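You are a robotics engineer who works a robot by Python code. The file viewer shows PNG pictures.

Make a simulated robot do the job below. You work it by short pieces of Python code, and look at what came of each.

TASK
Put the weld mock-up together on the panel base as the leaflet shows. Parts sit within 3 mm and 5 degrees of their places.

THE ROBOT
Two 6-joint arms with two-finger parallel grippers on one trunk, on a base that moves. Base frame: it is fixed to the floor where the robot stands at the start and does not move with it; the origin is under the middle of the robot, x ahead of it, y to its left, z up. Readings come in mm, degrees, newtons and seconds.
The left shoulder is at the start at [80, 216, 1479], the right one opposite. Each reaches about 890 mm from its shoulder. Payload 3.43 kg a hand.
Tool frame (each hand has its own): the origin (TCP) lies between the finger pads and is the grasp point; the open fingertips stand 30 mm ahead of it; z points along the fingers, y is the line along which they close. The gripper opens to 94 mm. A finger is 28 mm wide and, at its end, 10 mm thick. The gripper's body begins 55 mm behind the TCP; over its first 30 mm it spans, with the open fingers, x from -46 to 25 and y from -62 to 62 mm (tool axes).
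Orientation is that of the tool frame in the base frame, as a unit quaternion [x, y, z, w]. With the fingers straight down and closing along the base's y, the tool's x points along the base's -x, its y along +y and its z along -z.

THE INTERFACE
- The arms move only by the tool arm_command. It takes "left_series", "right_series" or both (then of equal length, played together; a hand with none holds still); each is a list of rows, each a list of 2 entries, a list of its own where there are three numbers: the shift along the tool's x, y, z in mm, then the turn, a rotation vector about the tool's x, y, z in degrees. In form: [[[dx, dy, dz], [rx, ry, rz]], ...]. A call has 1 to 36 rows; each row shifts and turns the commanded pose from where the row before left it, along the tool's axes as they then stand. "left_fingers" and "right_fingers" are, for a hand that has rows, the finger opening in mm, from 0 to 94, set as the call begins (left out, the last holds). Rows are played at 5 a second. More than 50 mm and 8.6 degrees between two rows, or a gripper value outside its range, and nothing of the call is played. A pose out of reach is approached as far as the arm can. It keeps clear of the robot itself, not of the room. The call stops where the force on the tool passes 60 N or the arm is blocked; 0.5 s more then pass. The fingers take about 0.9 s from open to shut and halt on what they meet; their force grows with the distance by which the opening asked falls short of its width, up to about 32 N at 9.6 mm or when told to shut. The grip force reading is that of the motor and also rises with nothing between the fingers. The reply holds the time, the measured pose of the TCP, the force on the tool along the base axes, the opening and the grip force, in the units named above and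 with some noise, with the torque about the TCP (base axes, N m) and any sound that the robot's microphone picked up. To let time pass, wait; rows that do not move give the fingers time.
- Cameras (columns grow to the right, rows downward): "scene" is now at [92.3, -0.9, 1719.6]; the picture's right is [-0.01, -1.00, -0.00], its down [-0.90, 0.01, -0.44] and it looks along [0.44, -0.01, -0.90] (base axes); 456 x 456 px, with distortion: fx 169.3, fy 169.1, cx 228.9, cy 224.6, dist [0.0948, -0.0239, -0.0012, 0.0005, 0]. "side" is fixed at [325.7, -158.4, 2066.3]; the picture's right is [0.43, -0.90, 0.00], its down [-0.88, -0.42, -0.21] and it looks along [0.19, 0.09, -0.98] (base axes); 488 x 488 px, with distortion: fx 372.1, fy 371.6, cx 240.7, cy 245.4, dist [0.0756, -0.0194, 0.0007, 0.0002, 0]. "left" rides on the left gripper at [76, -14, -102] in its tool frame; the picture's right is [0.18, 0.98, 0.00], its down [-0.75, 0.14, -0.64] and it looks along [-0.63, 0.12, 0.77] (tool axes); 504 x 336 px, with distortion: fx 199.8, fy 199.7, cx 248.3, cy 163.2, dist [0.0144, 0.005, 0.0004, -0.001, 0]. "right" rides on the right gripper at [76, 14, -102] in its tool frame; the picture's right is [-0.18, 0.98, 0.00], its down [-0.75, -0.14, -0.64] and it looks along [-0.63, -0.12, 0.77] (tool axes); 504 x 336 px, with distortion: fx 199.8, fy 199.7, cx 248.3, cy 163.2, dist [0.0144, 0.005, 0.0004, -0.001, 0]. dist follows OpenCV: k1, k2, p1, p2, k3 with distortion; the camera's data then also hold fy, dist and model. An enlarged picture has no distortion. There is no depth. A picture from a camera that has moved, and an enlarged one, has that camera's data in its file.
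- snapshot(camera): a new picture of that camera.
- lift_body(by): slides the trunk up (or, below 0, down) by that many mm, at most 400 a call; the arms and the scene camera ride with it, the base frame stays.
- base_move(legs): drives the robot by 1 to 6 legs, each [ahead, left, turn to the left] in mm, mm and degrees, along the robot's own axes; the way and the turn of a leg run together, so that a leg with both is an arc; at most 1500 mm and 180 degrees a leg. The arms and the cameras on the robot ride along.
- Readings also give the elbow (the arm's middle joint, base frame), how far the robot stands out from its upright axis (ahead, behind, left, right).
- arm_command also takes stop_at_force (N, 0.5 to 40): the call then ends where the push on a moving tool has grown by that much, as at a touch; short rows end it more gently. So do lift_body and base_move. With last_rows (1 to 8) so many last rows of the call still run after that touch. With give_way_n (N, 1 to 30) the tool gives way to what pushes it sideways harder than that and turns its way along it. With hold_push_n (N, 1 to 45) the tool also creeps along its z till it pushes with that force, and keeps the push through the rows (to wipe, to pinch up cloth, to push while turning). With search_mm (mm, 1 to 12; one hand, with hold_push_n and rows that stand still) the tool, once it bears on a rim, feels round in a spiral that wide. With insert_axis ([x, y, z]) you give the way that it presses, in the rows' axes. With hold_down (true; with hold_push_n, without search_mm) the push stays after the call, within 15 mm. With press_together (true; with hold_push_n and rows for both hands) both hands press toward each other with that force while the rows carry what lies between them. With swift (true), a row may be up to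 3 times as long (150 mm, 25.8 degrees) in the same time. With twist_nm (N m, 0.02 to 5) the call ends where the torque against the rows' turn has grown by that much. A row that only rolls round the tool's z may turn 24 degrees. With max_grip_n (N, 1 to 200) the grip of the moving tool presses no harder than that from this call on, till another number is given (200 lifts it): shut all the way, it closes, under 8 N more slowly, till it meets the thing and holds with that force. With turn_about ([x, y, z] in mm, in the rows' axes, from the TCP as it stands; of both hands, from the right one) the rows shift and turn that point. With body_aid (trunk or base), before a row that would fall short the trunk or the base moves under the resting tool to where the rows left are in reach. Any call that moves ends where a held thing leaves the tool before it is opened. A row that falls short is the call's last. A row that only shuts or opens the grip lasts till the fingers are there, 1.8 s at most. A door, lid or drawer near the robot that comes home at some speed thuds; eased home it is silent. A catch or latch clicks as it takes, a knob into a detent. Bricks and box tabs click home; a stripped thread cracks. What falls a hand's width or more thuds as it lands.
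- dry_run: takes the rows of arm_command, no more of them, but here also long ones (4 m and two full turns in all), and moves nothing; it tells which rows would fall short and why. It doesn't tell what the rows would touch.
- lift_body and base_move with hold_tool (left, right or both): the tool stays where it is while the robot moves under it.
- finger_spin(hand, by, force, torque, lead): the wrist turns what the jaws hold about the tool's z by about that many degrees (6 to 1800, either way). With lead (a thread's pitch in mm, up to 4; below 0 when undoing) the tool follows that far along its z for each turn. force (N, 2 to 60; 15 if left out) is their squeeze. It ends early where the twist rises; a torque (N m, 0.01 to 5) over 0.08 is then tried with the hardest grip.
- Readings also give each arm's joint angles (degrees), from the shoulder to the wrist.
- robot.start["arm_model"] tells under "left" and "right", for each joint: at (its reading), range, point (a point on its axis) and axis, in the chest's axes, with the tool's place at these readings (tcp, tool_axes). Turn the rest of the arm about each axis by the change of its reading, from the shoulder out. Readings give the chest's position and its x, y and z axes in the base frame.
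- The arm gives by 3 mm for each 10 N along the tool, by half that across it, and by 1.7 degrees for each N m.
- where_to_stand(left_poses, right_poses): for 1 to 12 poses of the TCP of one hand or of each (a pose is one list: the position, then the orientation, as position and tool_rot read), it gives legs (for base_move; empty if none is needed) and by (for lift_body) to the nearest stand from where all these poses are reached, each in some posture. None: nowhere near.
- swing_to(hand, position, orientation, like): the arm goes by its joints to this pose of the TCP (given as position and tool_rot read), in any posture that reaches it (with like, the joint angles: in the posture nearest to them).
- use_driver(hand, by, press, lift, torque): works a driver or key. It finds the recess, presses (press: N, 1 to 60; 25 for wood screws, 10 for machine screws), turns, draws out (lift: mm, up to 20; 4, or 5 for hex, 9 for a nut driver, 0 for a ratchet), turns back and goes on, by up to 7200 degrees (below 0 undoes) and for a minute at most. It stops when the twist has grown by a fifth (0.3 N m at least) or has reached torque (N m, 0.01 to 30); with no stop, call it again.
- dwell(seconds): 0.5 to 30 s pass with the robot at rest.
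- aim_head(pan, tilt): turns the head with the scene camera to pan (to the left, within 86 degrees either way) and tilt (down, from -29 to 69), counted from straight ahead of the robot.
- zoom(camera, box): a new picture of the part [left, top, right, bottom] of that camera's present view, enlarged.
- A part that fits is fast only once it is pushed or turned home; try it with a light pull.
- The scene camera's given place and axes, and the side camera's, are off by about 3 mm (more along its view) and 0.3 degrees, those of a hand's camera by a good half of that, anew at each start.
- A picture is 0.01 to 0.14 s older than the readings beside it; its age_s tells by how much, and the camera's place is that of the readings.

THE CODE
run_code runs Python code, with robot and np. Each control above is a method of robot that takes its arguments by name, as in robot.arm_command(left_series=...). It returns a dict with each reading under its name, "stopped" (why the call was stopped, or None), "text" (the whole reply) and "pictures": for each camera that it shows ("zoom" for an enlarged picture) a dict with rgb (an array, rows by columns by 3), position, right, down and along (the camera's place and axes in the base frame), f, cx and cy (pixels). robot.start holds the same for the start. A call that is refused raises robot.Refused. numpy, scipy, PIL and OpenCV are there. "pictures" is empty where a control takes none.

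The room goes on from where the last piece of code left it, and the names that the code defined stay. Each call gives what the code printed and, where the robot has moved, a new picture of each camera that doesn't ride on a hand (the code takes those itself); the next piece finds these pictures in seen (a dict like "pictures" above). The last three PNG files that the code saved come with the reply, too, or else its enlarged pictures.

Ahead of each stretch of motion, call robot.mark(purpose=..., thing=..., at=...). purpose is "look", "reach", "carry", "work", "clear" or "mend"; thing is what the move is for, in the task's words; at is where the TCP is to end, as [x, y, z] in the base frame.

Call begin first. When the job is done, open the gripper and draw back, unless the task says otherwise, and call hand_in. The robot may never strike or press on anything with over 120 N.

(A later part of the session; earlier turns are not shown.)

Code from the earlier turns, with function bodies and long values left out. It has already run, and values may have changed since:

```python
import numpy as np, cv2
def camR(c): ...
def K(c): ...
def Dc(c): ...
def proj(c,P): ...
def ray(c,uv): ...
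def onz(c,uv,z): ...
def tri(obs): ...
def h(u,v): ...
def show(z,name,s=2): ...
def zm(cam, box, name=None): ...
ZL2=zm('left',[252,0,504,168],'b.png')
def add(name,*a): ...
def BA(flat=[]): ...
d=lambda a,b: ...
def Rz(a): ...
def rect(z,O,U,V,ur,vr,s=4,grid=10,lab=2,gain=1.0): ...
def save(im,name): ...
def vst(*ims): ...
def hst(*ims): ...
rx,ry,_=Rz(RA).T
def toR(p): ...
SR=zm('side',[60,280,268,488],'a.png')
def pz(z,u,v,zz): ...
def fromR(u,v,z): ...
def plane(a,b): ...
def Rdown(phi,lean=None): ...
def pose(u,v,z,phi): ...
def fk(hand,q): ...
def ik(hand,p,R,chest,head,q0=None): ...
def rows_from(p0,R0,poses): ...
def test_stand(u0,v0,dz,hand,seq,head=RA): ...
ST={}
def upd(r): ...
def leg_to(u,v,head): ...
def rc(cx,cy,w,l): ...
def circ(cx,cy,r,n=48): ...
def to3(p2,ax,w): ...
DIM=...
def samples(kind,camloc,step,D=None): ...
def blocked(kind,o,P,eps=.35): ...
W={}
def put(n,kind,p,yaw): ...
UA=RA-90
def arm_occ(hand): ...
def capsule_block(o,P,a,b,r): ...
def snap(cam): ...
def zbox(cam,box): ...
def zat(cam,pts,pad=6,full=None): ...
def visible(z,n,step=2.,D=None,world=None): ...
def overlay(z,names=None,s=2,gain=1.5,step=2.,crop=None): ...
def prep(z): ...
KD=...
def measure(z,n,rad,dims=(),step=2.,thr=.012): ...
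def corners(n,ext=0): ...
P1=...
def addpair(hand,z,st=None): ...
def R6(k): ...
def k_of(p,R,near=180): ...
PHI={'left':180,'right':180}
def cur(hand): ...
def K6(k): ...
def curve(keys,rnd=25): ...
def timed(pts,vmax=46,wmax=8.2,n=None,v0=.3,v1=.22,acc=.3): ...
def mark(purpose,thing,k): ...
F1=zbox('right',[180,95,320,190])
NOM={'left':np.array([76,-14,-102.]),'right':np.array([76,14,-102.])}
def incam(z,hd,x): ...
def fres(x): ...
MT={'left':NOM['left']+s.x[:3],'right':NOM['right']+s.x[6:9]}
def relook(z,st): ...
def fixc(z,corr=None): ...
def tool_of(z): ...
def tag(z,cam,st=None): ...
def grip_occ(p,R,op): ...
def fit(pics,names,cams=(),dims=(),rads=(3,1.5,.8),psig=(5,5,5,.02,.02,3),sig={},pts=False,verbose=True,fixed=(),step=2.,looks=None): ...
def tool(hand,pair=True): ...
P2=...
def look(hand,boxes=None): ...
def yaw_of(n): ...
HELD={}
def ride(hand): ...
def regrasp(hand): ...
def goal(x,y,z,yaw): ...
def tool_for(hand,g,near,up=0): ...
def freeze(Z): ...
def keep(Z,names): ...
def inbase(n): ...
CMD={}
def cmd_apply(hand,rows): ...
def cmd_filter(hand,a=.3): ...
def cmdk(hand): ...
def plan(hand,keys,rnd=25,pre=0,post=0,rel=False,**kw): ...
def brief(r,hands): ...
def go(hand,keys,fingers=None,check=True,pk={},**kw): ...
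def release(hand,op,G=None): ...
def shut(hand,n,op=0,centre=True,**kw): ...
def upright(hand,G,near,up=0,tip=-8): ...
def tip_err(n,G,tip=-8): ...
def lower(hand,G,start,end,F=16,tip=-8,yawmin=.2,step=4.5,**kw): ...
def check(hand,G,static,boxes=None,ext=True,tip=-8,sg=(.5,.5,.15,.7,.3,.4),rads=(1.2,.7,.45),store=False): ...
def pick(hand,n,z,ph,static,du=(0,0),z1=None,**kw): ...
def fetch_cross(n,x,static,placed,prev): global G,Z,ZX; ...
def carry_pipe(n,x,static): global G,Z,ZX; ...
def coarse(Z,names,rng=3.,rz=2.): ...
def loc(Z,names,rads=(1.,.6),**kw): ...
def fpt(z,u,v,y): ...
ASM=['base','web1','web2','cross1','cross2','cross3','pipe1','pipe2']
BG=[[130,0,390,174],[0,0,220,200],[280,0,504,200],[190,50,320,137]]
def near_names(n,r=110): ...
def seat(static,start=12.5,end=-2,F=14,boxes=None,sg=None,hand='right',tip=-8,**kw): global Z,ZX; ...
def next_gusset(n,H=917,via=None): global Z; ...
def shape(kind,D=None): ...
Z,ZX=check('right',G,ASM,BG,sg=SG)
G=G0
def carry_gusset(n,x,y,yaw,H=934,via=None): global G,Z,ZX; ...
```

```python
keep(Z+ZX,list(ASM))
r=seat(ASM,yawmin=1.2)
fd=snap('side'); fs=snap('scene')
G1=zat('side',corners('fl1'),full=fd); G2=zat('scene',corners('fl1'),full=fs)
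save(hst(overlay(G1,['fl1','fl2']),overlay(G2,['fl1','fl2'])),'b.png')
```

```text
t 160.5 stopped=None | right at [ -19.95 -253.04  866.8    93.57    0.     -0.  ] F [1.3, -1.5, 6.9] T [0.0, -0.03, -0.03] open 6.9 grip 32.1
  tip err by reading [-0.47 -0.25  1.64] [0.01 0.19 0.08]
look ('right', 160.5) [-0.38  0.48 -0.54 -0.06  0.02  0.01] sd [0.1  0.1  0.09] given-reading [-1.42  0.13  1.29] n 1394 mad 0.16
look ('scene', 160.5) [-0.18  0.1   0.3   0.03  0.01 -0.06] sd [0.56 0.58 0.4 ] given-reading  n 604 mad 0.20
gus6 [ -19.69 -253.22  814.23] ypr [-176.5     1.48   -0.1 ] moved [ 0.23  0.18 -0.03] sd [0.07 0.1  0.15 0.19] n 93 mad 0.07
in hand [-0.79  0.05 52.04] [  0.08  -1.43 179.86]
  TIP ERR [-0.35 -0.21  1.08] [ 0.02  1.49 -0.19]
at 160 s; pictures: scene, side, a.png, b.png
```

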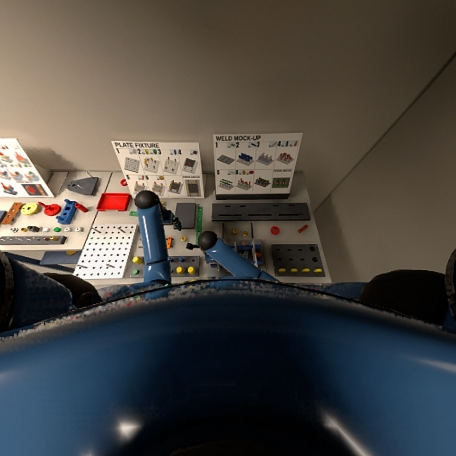

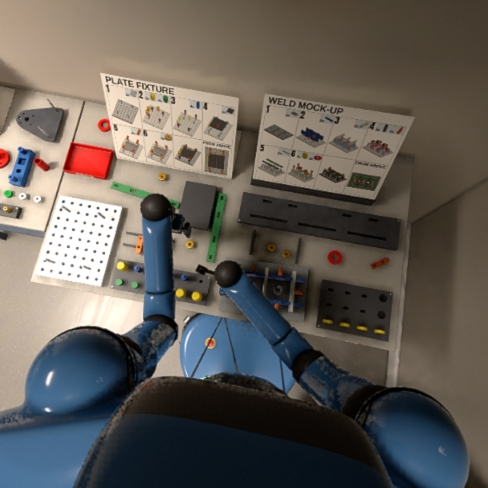

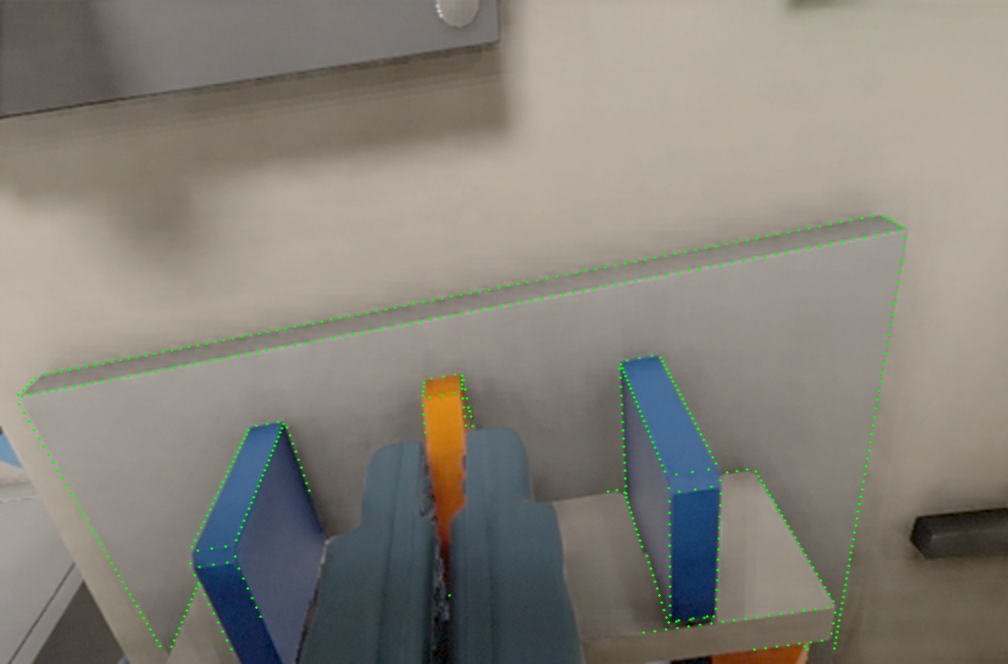

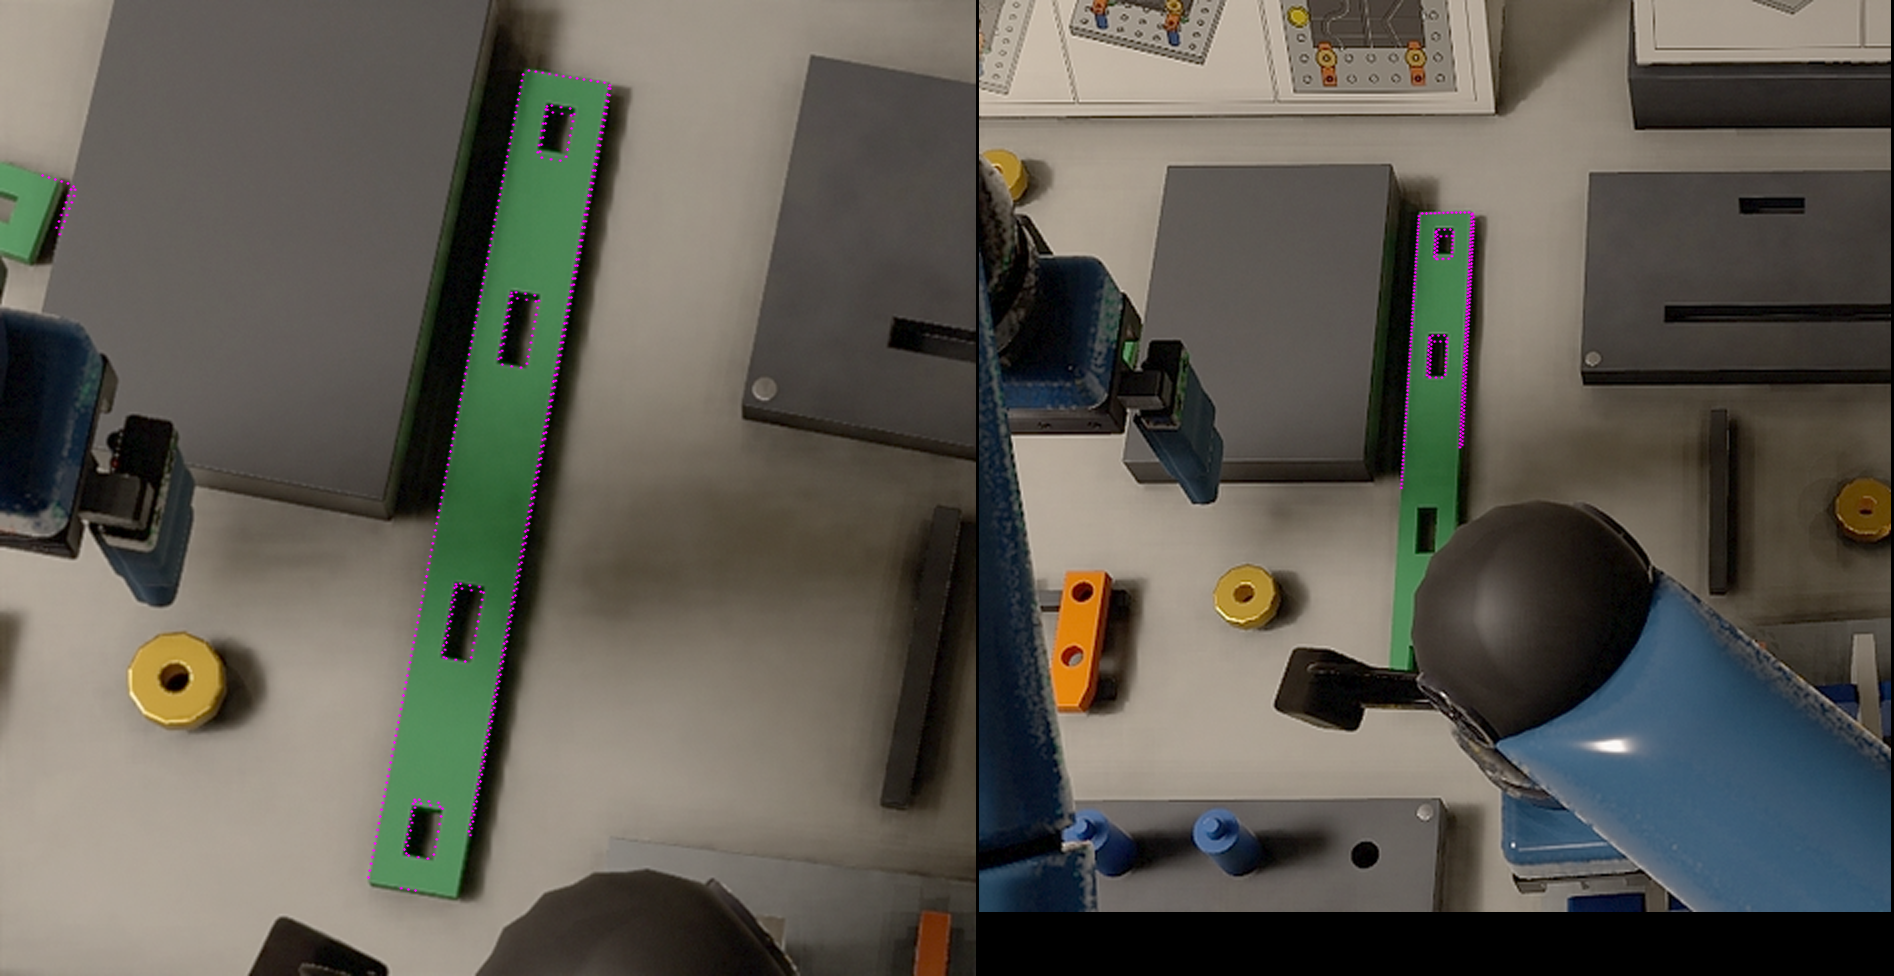

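```python
loc([G2],['rack1'][:0]+['base','fl1'],verbose=False)
for nm,obs in {'NR top':[(ZL2,155,124),(G1,385,501),(G2,386,459)],'NR bot':[(ZL2,150,116),(G1,391,519),(G2,392,481)],'FR top':[(ZL2,143,499),(P1[1],372,417),(G2,413,165)],'NL top':[(ZL2,459,94),(P2[2],833,416),(G2,143,460)],'NL bot':[(P2[2],833,388),(G2,157,481)],
  'fl1 s1 corner':[(G1,441,808),(P2[2],437,56)],}.items():
    p,e=tri([(fixc(z),h(u,v)) for z,u,v in obs]); print(nm,toR(p),e)
ZL=look('left',[[60,0,260,133],[200,80,400,213]])
FP=[ZL2,P1[1],P2[2],P2[3],G1,G2]+[z for z in P1+P2 if z['cam']=='side']+ZL
for z in FP: z['world']=dict(z.get('world',W),fl1=W['fl1'],fl2=W['fl2'],grey=W['grey'])
DIM['flsw']=8.6; DIM['flS2']=45.; DIM['flsl']=16.6; KD['flange']=['flW','flT','flS','ttw','flsw','flS2','flsl']
_shape1=shape
def shape(kind,D=None):
    D=D or DIM
    if kind=='flange': return [([rc(0,0,250,D['flW'])]+[rc(a,0,D['ttw']+.6,D['flsw']) for a in(-D['flS2'],D['flS2'])]+[rc(a,0,D['flsl'],D['flsw']) for a in(-D['flS'],D['flS'])],'z',0,D['flT'])]
    return _shape1(kind,D)
MS=fit(FP,['fl1','fl2'],dims=['flW','flT','flS','flsw','flS2','flsl'],rads=(3,2,1,.6),psig=(3,3,.3,.02,.02,1))
save(vst(overlay(P2[2],['fl1','fl2']),overlay(P1[1],['fl1','fl2'])),'a.png')
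```

```text
NR top [-135.77  -82.13  822.88] [0.2, 0.3, 0.2]
NR bot [-137.18  -81.68  798.35] [0.5, 0.8, 0.4]
FR top [-136.73   75.71  824.32] [0.4, 0.5, 0.8]
NL top [-244.93  -83.29  825.62] [0.2, 0.3, 0.1]
NL bot [-245.19  -83.47  803.22] [0.0, 0.0]
fl1 s1 corner [-105.22 -162.88  791.09] [0.6, 0.6]
fl1 [-109.41  -64.73  799.72] ypr [91.12 -0.   -0.  ] moved [ 0.06  0.02 -0.07] sd [0.09 0.04 0.16 0.03] n 1254 mad 0.13
fl2 [-375.23    2.21  800.67] ypr [-7.3  0.   0. ] moved [-0.2   0.06 -0.05] sd [0.05 0.11 0.14 0.03] n 1591 mad 0.14
{'flW': (25.95, 0.07), 'flT': (6.96, 0.15), 'flS': (107.95, 0.13), 'flsw': (8.74, 0.11), 'flS2': (44.9, 0.12), 'flsl': (14.82, 0.27)}
at 160 s; pictures: a.png
```

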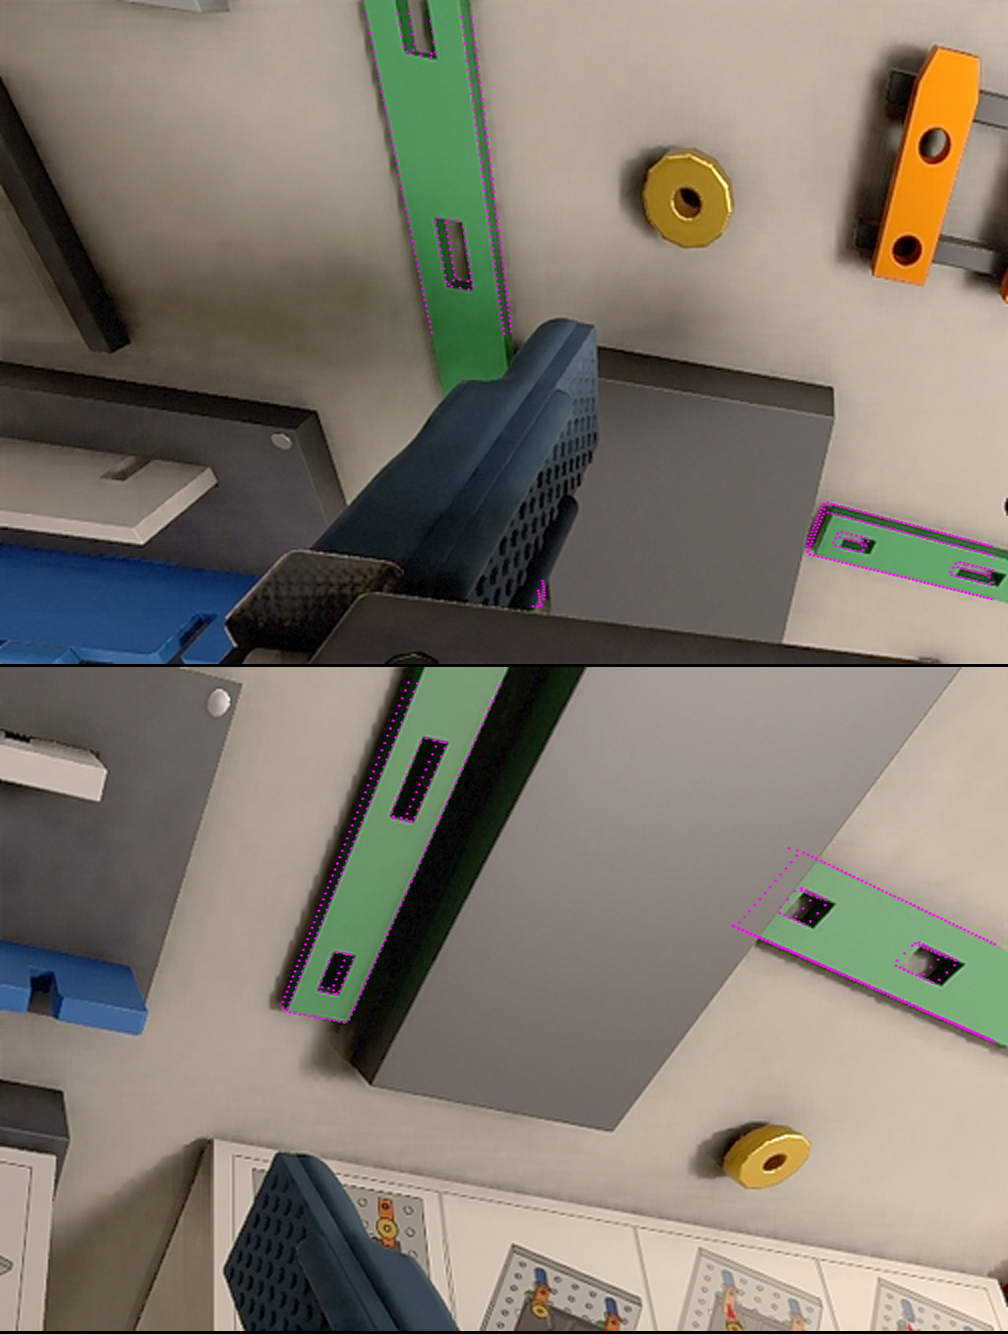

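```python
def fpx(z,u,v,x):
    c=incam(z,z['cam'],np.r_[MT[z['cam']]-NOM[z['cam']],0,0,0]); d=ray(c,h(u,v)); return c['position']+d*(x-c['position'][0])/d[0]
for pt in [(644,108),(676,101),(715,96),(742,110),(762,160),(780,230),(835,232),(880,360),(940,510),(640,275),(665,460)]: print(pt,fpx(F1,*pt,13.8)-[0,35.9/2,0],fpx(F1,*pt,10)-[0,35.9/2,0])
put('grey',('box',109,158,24),fromR(-190.6,-3.3,824),UA+.3)
W['fl2']['p']=W['fl2']['p']+4.5*ry
for z in FP: z['world']['grey']=W['grey']
MS=fit(FP,['fl1','fl2'],dims=['flW','flT','flS','flsw','flS2','flsl'],rads=(2,1,.6),psig=(3,3,.3,.02,.02,1))
save(overlay(P1[1],['fl1','fl2']),'a.png')
```

```text
(644, 108) [13.8   0.8  30.03] [10.    1.02 37.89]
(676, 101) [13.8   4.08 30.37] [10.    4.5  38.24]
(715, 96) [13.8   7.98 29.98] [10.    8.63 37.83]
(742, 110) [13.8  10.14 25.95] [10.   10.91 33.56]
(762, 160) [13.8  10.53 15.32] [10.   11.33 22.3 ]
(780, 230) [13.8  10.2   2.66] [10.   10.98  8.89]
(835, 232) [13.8  14.54  0.95] [10.   15.57  7.08]
(880, 360) [ 13.8   14.38 -17.65] [ 10.    15.4  -12.63]
(940, 510) [ 13.8   14.67 -34.53] [ 10.    15.71 -30.5 ]
(640, 275) [13.8  -2.13 -0.93] [10.   -2.08  5.08]
(665, 460) [ 13.8   -2.35 -25.61] [ 10.    -2.32 -21.05]
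fl1 [-109.42  -64.77  799.63] ypr [91.12 -0.01 -0.  ] moved [-0.01 -0.04 -0.1 ] sd [0.09 0.04 0.16 0.03] n 1267 mad 0.12
fl2 [-379.19    2.71  800.52] ypr [-7.3  0.   0. ] moved [ 0.54  0.5  -0.15] sd [0.05 0.08 0.15 0.03] n 1722 mad 0.13
{'flW': (25.9, 0.07), 'flT': (7.13, 0.14), 'flS': (108.06, 0.12), 'flsw': (8.77, 0.11), 'flS2': (44.98, 0.11), 'flsl': (14.77, 0.24)}
at 160 s; pictures: a.png
```

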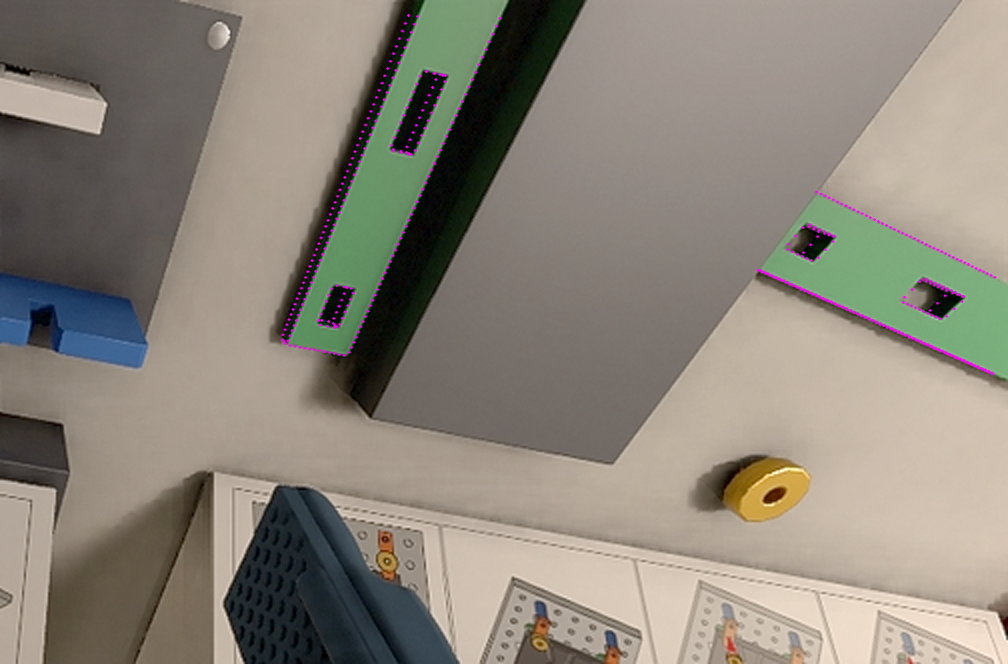

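```python
SR2=zbox('side',[170,290,320,440]); show(SR2,'a.png')
SR3=zbox('scene',[20,160,140,280]); show(SR3,'b.png')
```

```text
at 160 s; pictures: a.png, b.png
```

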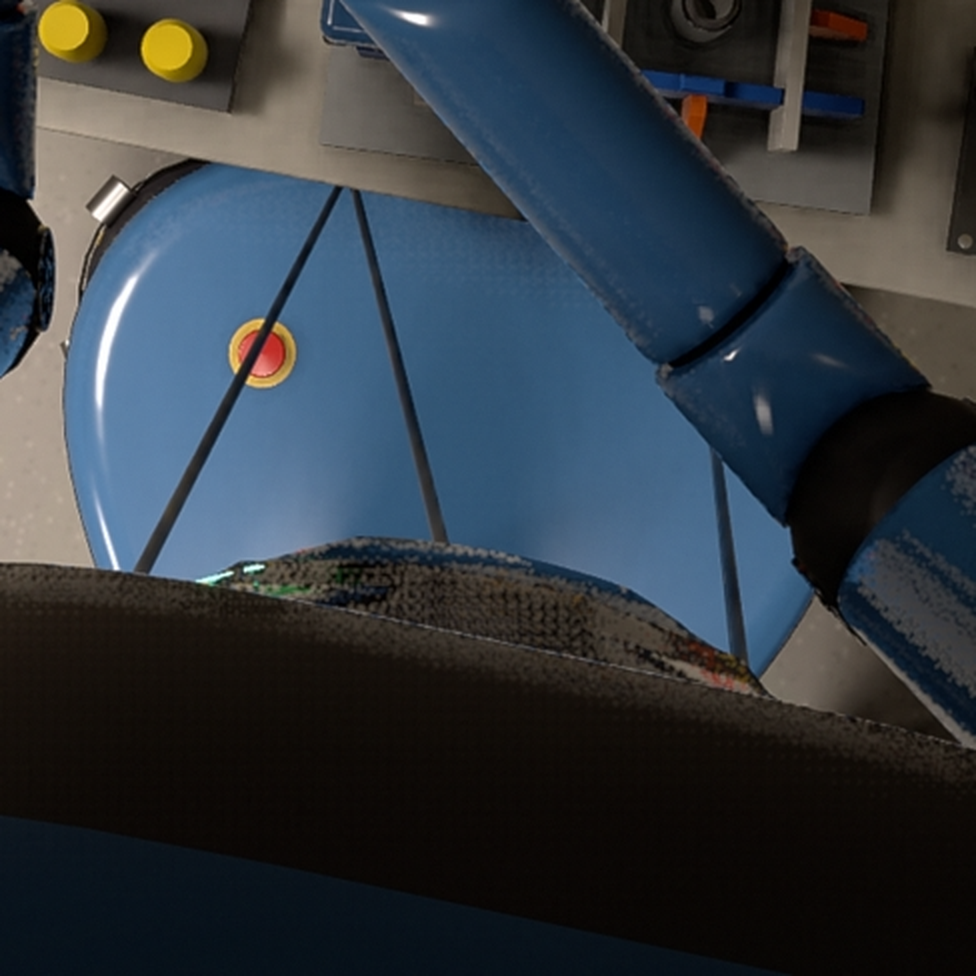

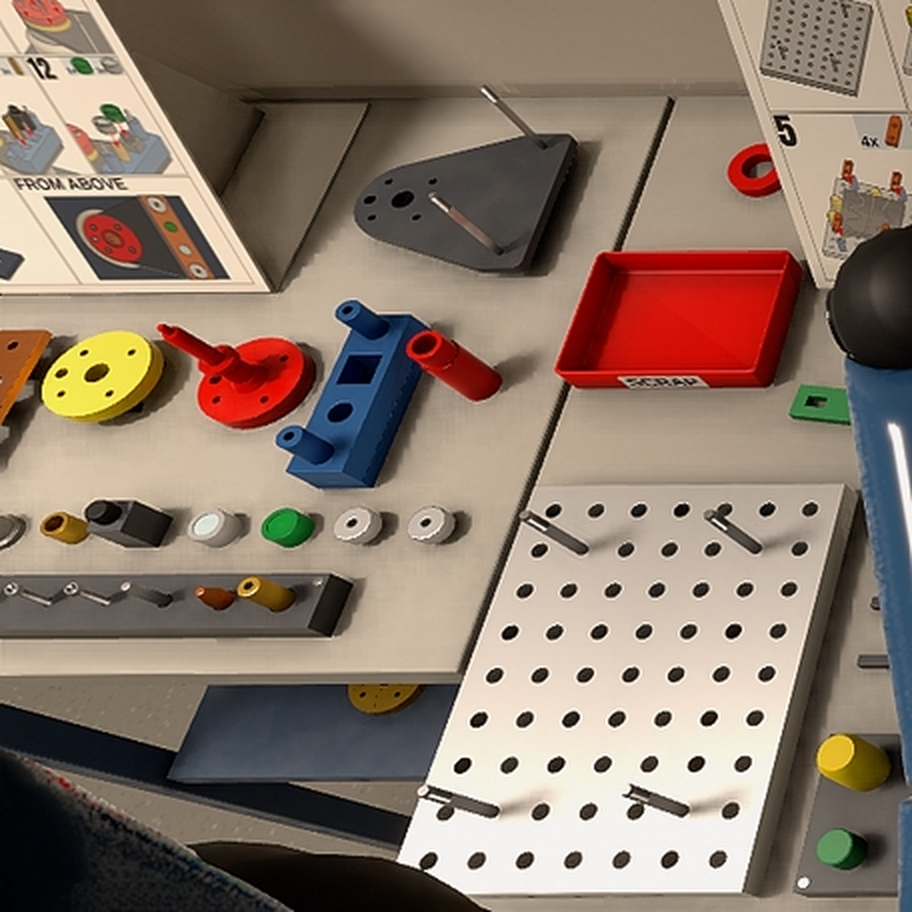

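```python
def rplane(z,a,b,pose):
    c=fixc(z); n=np.cross(ray(c,h(*a)),ray(c,h(*b))); n/=np.linalg.norm(n); H=Rz(pose[2]); o=H.T@(c['position']-[pose[0],pose[1],0]); n=H.T@n; return n,n@o
pn=ST['robot x, y, heading']; print(pn, toR(np.array([*pn[:2],0])))
for nm,(l0,l1) in {'A':(((548,208),(0,575)),((339,190),(143,570))),'B':(((550,212),(160,850)),((357,192),(440,540))),'C':(((768,402),(470,950)),((716,455),(738,660)))}.items():
    n1,d1=rplane(SR,*l0,(0,0,0)); n2,d2=rplane(SR2,*l1,pn)
    print(nm,[np.linalg.solve(np.array([n1,n2,[0,0,1]]),[d1,d2,zz]).round(0) for zz in (250,400,700,800,1000,1200)])
for nm,a in {'tab2 edge':(SR3,200,672,800),'junction':(SR3,458,672,800),'junction far':(SR3,671,98,800),'leg foot?':(SR3,0,735,0),'leg top':(SR3,405,828,700),'plate':(SR3,170,780,0),'pin1':(SR3,585,550,825),'pin top':(SR3,525,515,880),'rod far':(SR3,540,145,815)}.items(): print(nm,toR(pz(*a)))
for (u0,v0,th) in [(-280,-560,20),(-300,-560,30),(-330,-565,35),(-350,-570,45),(-280,-540,30)]:
    s_=np.radians(th); sh=np.array([u0+80*np.sin(s_)-216*np.cos(s_),v0+80*np.cos(s_)+216*np.sin(s_)]); print((u0,v0,th),sh.round(0),np.linalg.norm(sh-[-582,235]).round(0))
```

```text
[152.2, -227.5, 15.2] [  59.31 -564.65    0.  ]
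A [array([228., 110., 250.]), array([196., 111., 400.]), array([132., 113., 700.]), array([111., 114., 800.]), array([  68.,  115., 1000.]), array([  26.,  116., 1200.])]
B [array([231., 115., 250.]), array([201.,  95., 400.]), array([142.,  55., 700.]), array([123.,  42., 800.]), array([  83.,   16., 1000.]), array([  44.,  -10., 1200.])]
C [array([ 154., -162.,  250.]), array([ 114., -159.,  400.]), array([  36., -152.,  700.]), array([  10., -150.,  800.]), array([ -42., -146., 1000.]), array([ -95., -141., 1200.])]
tab2 edge [-860.   -188.83  800.  ]
junction [-684.13 -189.64  800.  ]
junction far [-683.99  315.68  800.  ]
leg foot? [-1935.29    -7.82     0.  ]
leg top [-767.03 -273.59  700.  ]
plate [-1689.85   -66.9      0.  ]
pin1 [-606.11 -110.73  825.  ]
pin top [-609.27 -109.59  880.  ]
rod far [-763.84  252.93  815.  ]
(-280, -560, 20) [-456. -411.] 658.0
(-300, -560, 30) [-447. -383.] 632.0
(-330, -565, 35) [-461. -376.] 622.0
(-350, -570, 45) [-446. -361.] 611.0
(-280, -540, 30) [-427. -363.] 617.0
at 160 s; pictures: none, as the robot has not moved
```

```python
DIM.update(flW=26,flT=6.3,flS=108,flS2=45,flsw=8.7,flsl=14.7)
for n in('fl1','fl2'): W[n]['p'][2]=800.8
mark('clear','gusset',cur('right')); ASM.append(release('right',28,G))
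CMD['left']=tool('left')
def go2(kl,kr,lf=None,rf=None,pl={},pr={},**kw):
    a,_=plan('left',kl,**pl); b,_=plan('right',kr,**pr); n=max(len(a),len(b))
    a,ka=plan('left',kl,n=n-pl.get('pre',0)-pl.get('post',0),**pl); b,kb=plan('right',kr,n=n-pr.get('pre',0)-pr.get('post',0),**pr)
    t=robot.dry_run(left_series=a,right_series=b)['text']
    if 'every row' not in t: raise RuntimeError(t)
    x={}
    if lf is not None: x['left_fingers']=lf
    if rf is not None: x['right_fingers']=rf
    r=upd(robot.arm_command(left_series=a,right_series=b,**x,**kw)); PHI['left']=ka[-1][3]; PHI['right']=kb[-1][3]; cmd_apply('left',a); cmd_apply('right',b); brief(r,['left','right'])
    if r['stopped']: raise RuntimeError(r['stopped'])
    for hd in('left','right'):
        cmd_filter(hd)
        if hd in HELD: ride(hd)
    return r
u,v,zz=toR(W['fl1']['p']); ph=90+yaw_of('fl1'); k0=cmdk('right'); print(u,v,ph)
mark('reach','green flange strip',(u+1.5,v,831.5))
r=go2([(u+1.5,v,885,ph),(u+1.5,v,860,ph)],[(k0[0]-4,k0[1],930,k0[3]),(309,-312,930,90)],lf=32,pl=dict(rnd=15),pr=dict(rnd=10))
Z=look('left'); loc(Z,['fl1','base','web1','cross1']); print(cur('left'))
Zn=zbox('left',[200,75,326,159]); save(overlay(Z[0],['fl1','grey']),'a.png'); save(overlay(Zn,['fl1','grey']),'b.png')
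```

```text
t 161.6 stopped=None | right at [ -20.   -252.82  866.4    93.78   -0.06    0.2 ] F [-0.1, -0.5, -0.9] T [0.0, 0.0, 0.02] open 27.8 grip 0.1
-109.417065259734 -64.77351718634559 181.11582577028003
t 164.5 stopped=None | left at [-107.63  -65.52  861.4   181.13    0.03   -0.07] F [-0.4, -0.3, -0.4] T [0.01, -0.01, 0.01] open 32.1 grip 0.1 | right at [ 308.95 -313.51  930.5    89.95    0.38    0.24] F [-0.6, 0.5, -0.1] T [-0.01, 0.0, 0.03] open 27.8 grip 0.1
  dev [ 0.29 -0.75  1.4 ] [-0.03  0.07  0.01]
  dev [-0.05 -1.51  0.5 ] [-0.24  0.38 -0.05]
look ('left', 164.5) [ 1.71  0.71 -0.62  0.01 -0.02  0.05] sd [0.18 0.16 0.33] given-reading [ 1.18 -0.01 -0.32] n 346 mad 0.05
[-107.87  -63.69  860.78  181.17    0.01   -0.07]
at 164 s; pictures: scene, side, a.png, b.png
```

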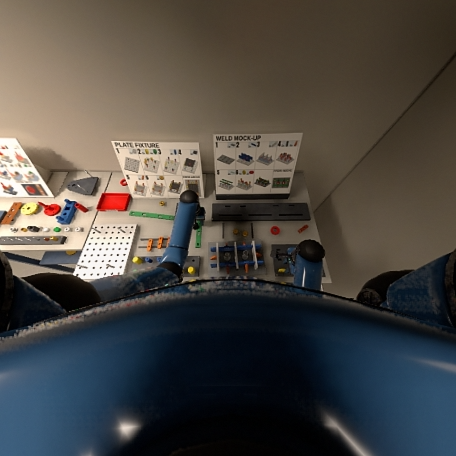

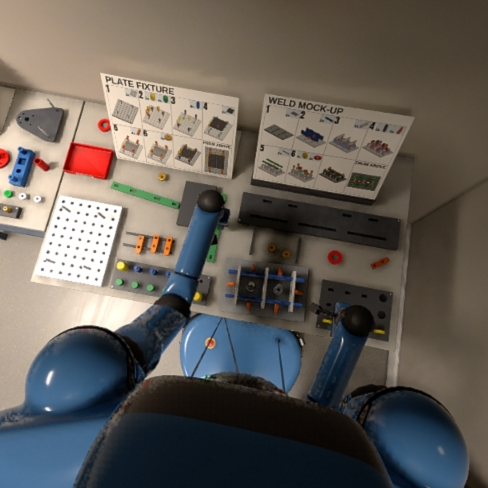

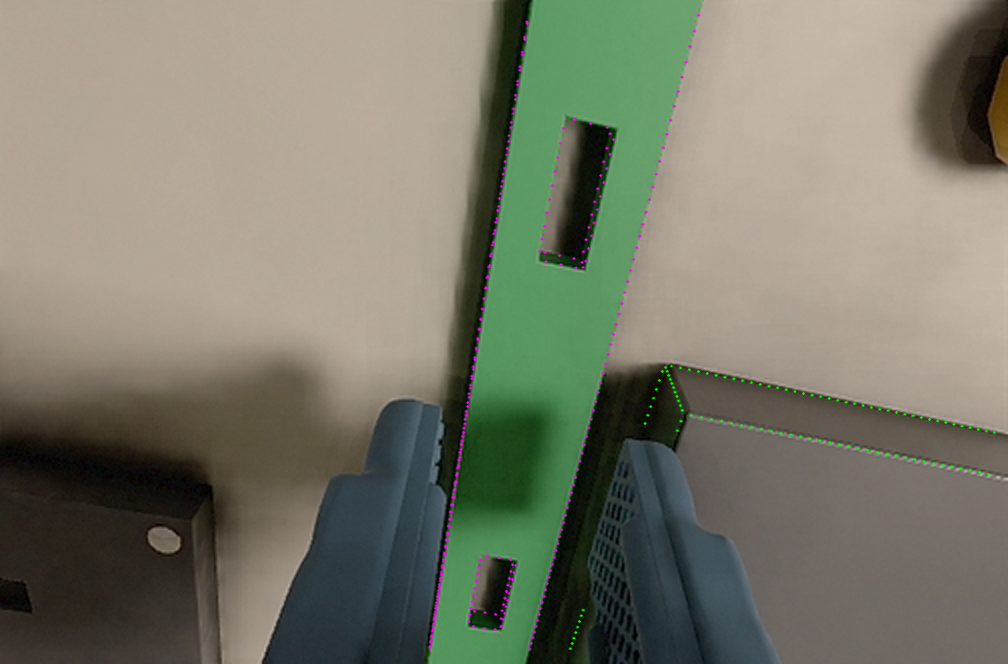

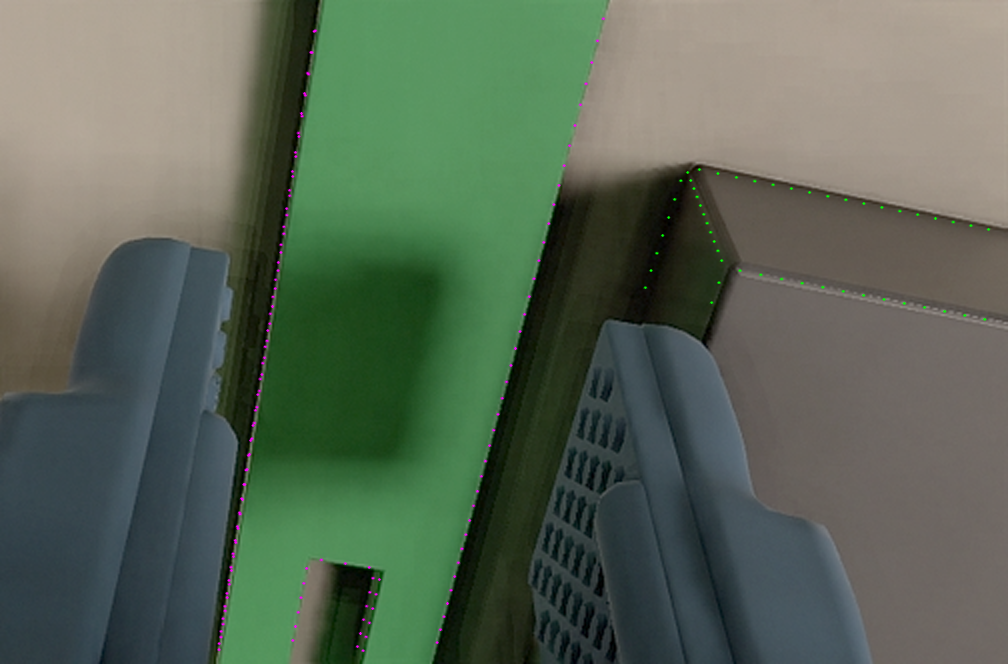

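```python
def fpz(z,u,v,zz):
    c=incam(z,z['cam'],np.r_[MT[z['cam']]-NOM[z['cam']],0,0,0]); d=ray(c,h(u,v)); return c['position']+d*(zz-c['position'][2])/d[2]
print(fpz(Zn,608,321,30),fpz(Zn,229,252,30),toR(pz(Zn,737,268,824)),toR(pz(Zn,697,165,800.8)))
keep(Z,['fl1','base'])
def down(hand,k,F=6,step=4.9):
    k0=cur(hand); k=K6(k); a=k.copy(); a[2]=max(k[2],k0[2]-4); n=int(np.ceil((a[2]-k[2])/step))
    ks=[a]+[a+(k-a)*(i+1)/n for i in range(n)]
    rows=rows_from(fromR(*k0[:3]),R6(k0),[(fromR(*q[:3]),R6(q)) for q in ks])
    r=upd(robot.arm_command(**{hand+'_series':rows},stop_at_force=F)); brief(r,[hand]); cmd_apply(hand,rows)
    if r['stopped']: p,R=CMD[hand]; CMD[hand]=(np.r_[p[:2],tool(hand)[0][2]],R)
    return r
k=cur('left'); r=down('left',(u+1.1,v,831.6,k[3],k[4],k[5]))
Z=look('left'); loc(Z,['fl1']); print(cur('left'))
Zn=zbox('left',[200,75,326,159]); save(overlay(Zn,['fl1']),'b.png')
```

```text
[13.64 16.99 30.  ] [ 13.86 -16.74  30.  ] [-136.88  -82.18  824.  ] [-136.63  -82.67  800.8 ]
t 166.2 stopped=None | left at [-108.96  -65.06  830.8   181.15    0.2    -0.04] F [0.0, -0.6, -0.9] T [0.01, 0.02, -0.02] open 32.1 grip 0.1
look ('left', 166.2) [-0.37 -0.98  0.23 -0.   -0.01  0.05] sd [0.14 0.13 0.26] given-reading [-1.02 -1.51  0.05] n 321 mad 0.06
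[-108.11  -65.68  831.03  181.2     0.19   -0.04]
at 166 s; pictures: scene, side, b.png
```

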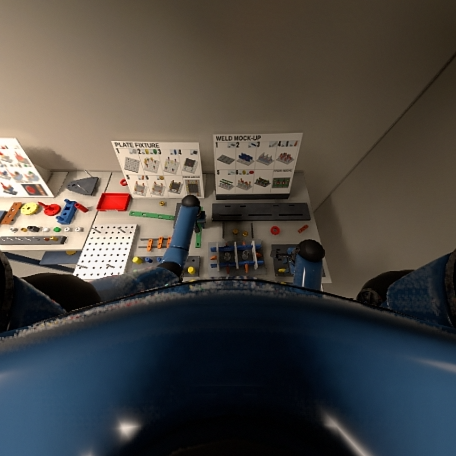

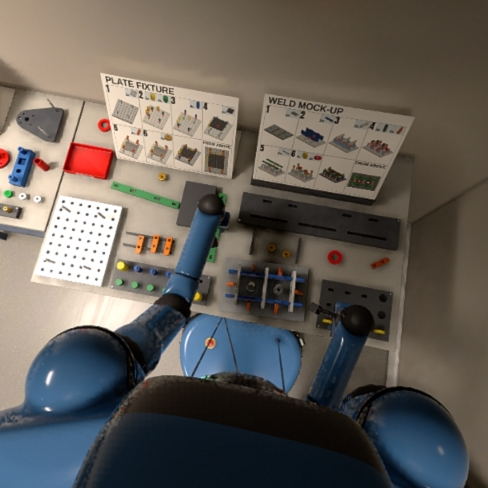

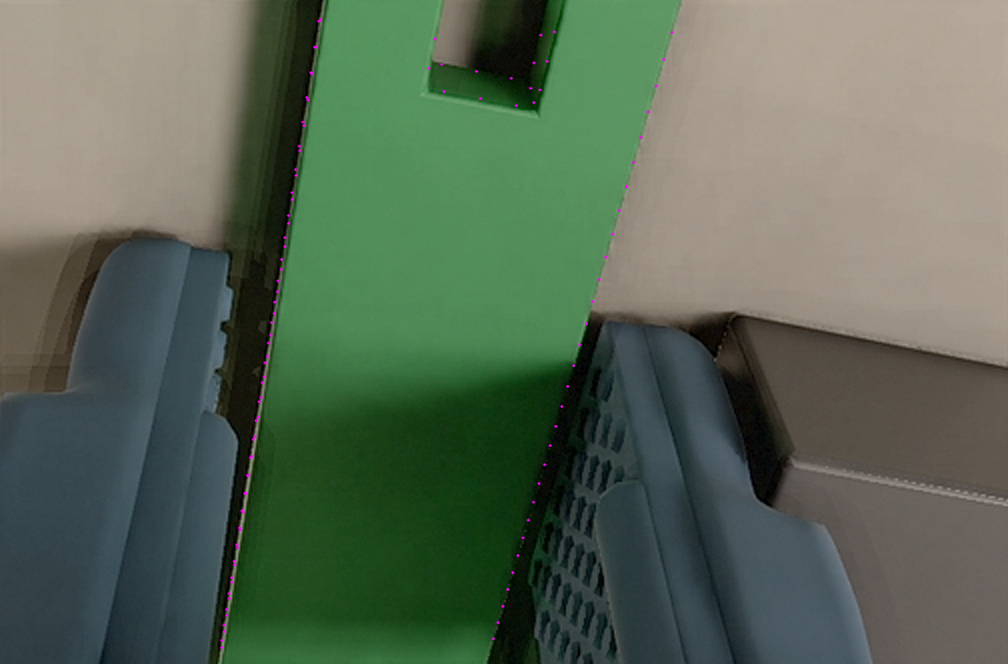

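```python
keep(Z,['fl1'])
shut('left','fl1')
G=goal(.3,40.05,50,0); kh=upright('left',G,93,up=11.5,tip=0); k0=cmdk('left'); print(kh)
mark('carry','green flange strip',upright('left',G,93,tip=0))
up=k0.copy(); up[2]=926; mid=kh.copy(); mid[2]=926
go('left',[up,mid,kh],pk=dict(rnd=[25,10],v0=.12,acc=.22))
BL=[[114,0,374,174],[0,0,224,200],[284,0,504,200],[190,0,330,93]]
SF=(.5,.4,.15,.7,.3,.4)
Z,ZX=check('left',G,ASM,BL,tip=0,sg=SF)
save(overlay(Z[0],gain=1.6),'a.png'); save(overlay(ZX[1],gain=1.6),'b.png')
```

```text
t 166.9 stopped=None | left at [-109.    -64.84  830.4   181.15    0.19   -0.05] F [0.0, 1.0, 0.3] T [0.02, 0.01, 0.01] open 24.8 grip 31.7
  before grip [-1.03  1.27 30.23] [-179.91    0.2   179.96]
[  88.32 -206.63  904.79   93.48    0.      0.  ]
t 170.8 stopped=None | left at [  87.26 -206.15  902.2    93.7     0.08   -0.13] F [-0.1, -0.6, -0.6] T [0.04, 0.02, 0.04] open 24.8 grip 32.3
  dev [-1.05  0.48 -2.59] [0.12 0.09 0.22]
look ('left', 170.8) [ 0.16 -0.55  1.12 -0.02  0.09  0.02] sd [0.07 0.07 0.06] given-reading [-0.99 -0.23  1.03] n 1941 mad 0.22
look ('scene', 170.8) [ 0.14 -0.05  0.07  0.02  0.03 -0.03] sd [0.55 0.56 0.48] given-reading  n 1165 mad 0.17
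fl1 [  88.92 -205.86  873.13] ypr [ 3.65 -0.13 -0.54] moved [0.1  0.19 0.03] sd [0.05 0.06 0.12 0.04] n 645 mad 0.10
in hand [-1.15  0.19 30.2 ] [-179.94    0.21  179.43]
  TIP ERR [-0.38  0.72 10.06] [ 0.17 -0.14 -0.45]
at 171 s; pictures: scene, side, a.png, b.png
```

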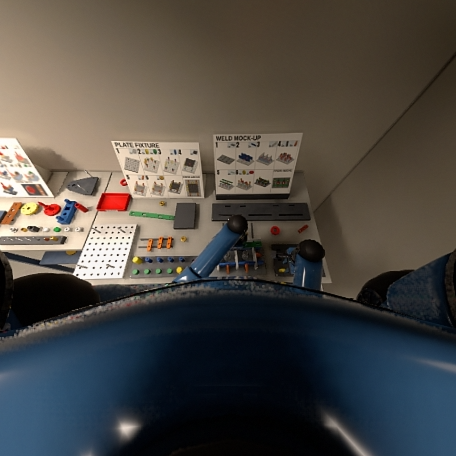

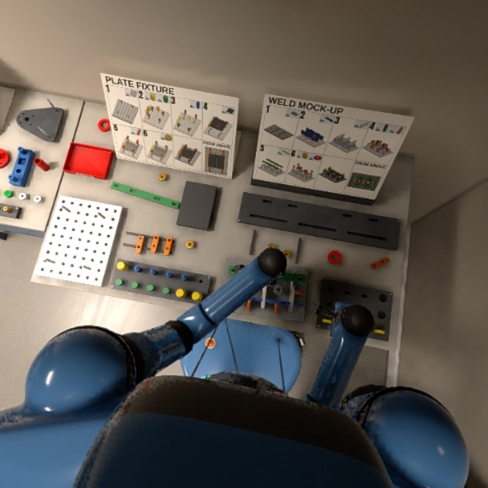

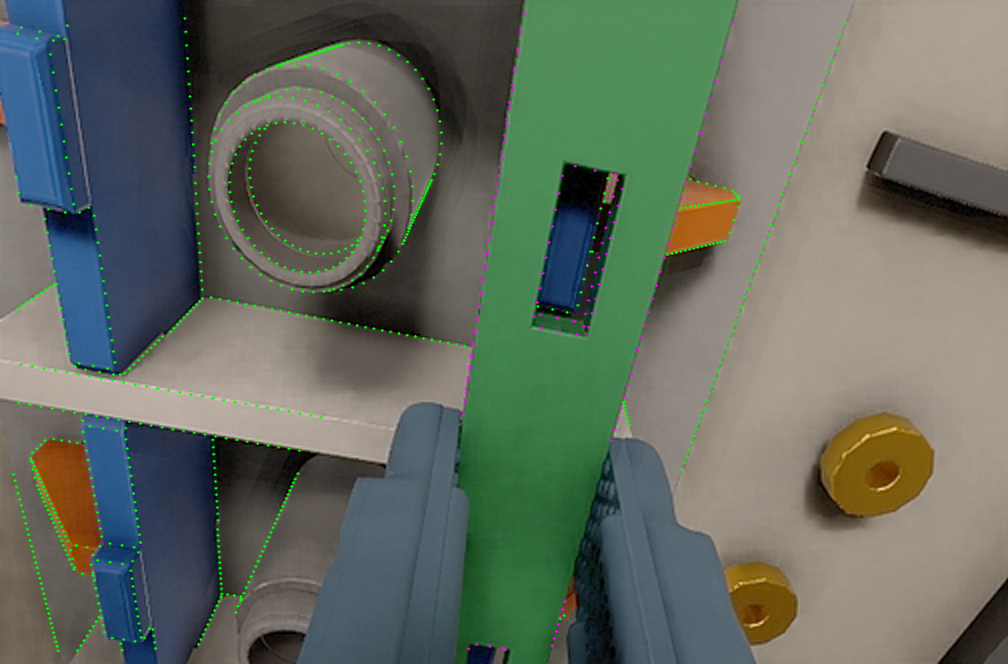

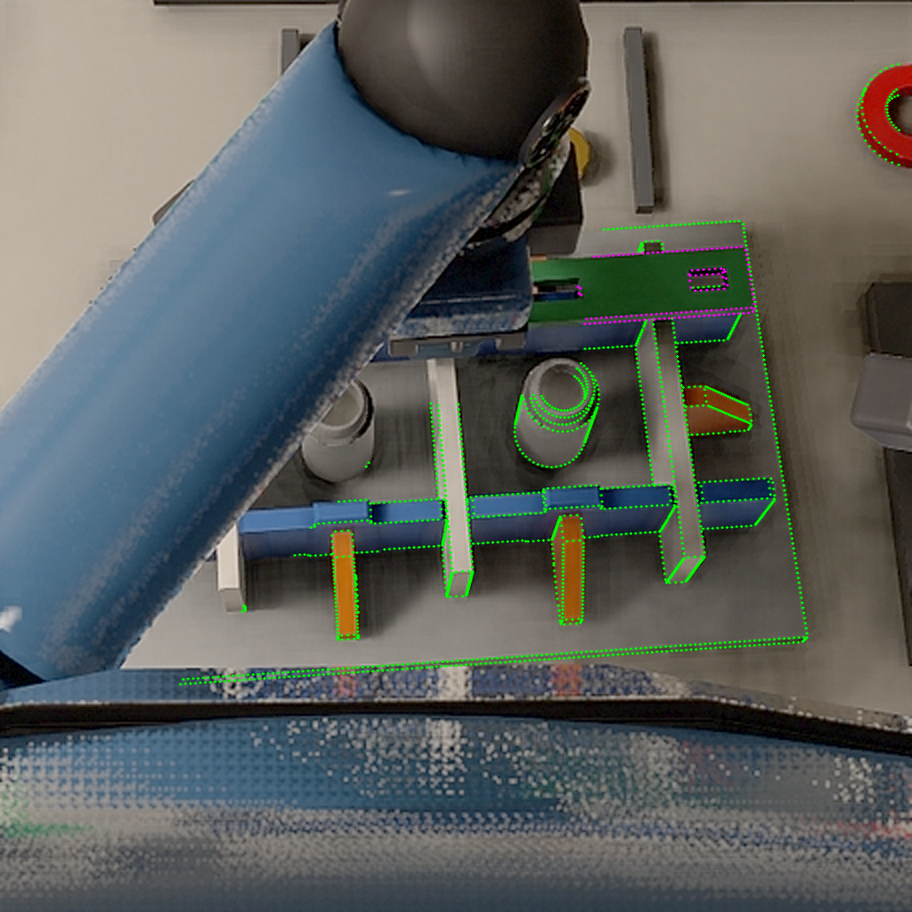

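```python
keep(Z+ZX,list(ASM))
G=goal(.3,39.95,50,0)
r=seat(ASM,start=8.8,end=-1.8,F=12,boxes=BL,sg=SF,hand='left',tip=0,yawmin=.3,step=3.6)
save(overlay(ZX[1],gain=1.6),'b.png')
```

```text
t 172.0 stopped=None | left at [  88.8  -206.98  893.6    93.71    0.04   -0.18] F [0.3, 0.3, 5.6] T [0.48, 0.18, 0.01] open 24.8 grip 31.8
  tip err by reading [0.55 0.01 0.34] [ 0.16 -0.18 -0.3 ]
look ('left', 172.0) [-0.33  0.12  1.25  0.07  0.05  0.04] sd [0.07 0.07 0.06] given-reading [-1.17  0.35 -0.01] n 1948 mad 0.22
look ('scene', 172.0) [ 0.14 -0.08  0.06  0.02  0.03 -0.03] sd [0.55 0.56 0.51] given-reading  n 1136 mad 0.18
fl1 [  89.57 -206.8   864.65] ypr [ 3.73 -0.02 -0.47] moved [-0.09  0.13 -0.  ] sd [0.06 0.06 0.12 0.04] n 581 mad 0.10
in hand [-1.07  0.32 30.2 ] [-179.98    0.14  179.38]
  TIP ERR [ 0.21 -0.15  1.59] [ 0.25 -0.03 -0.38]
at 172 s; pictures: scene, side, a.png, b.png
```

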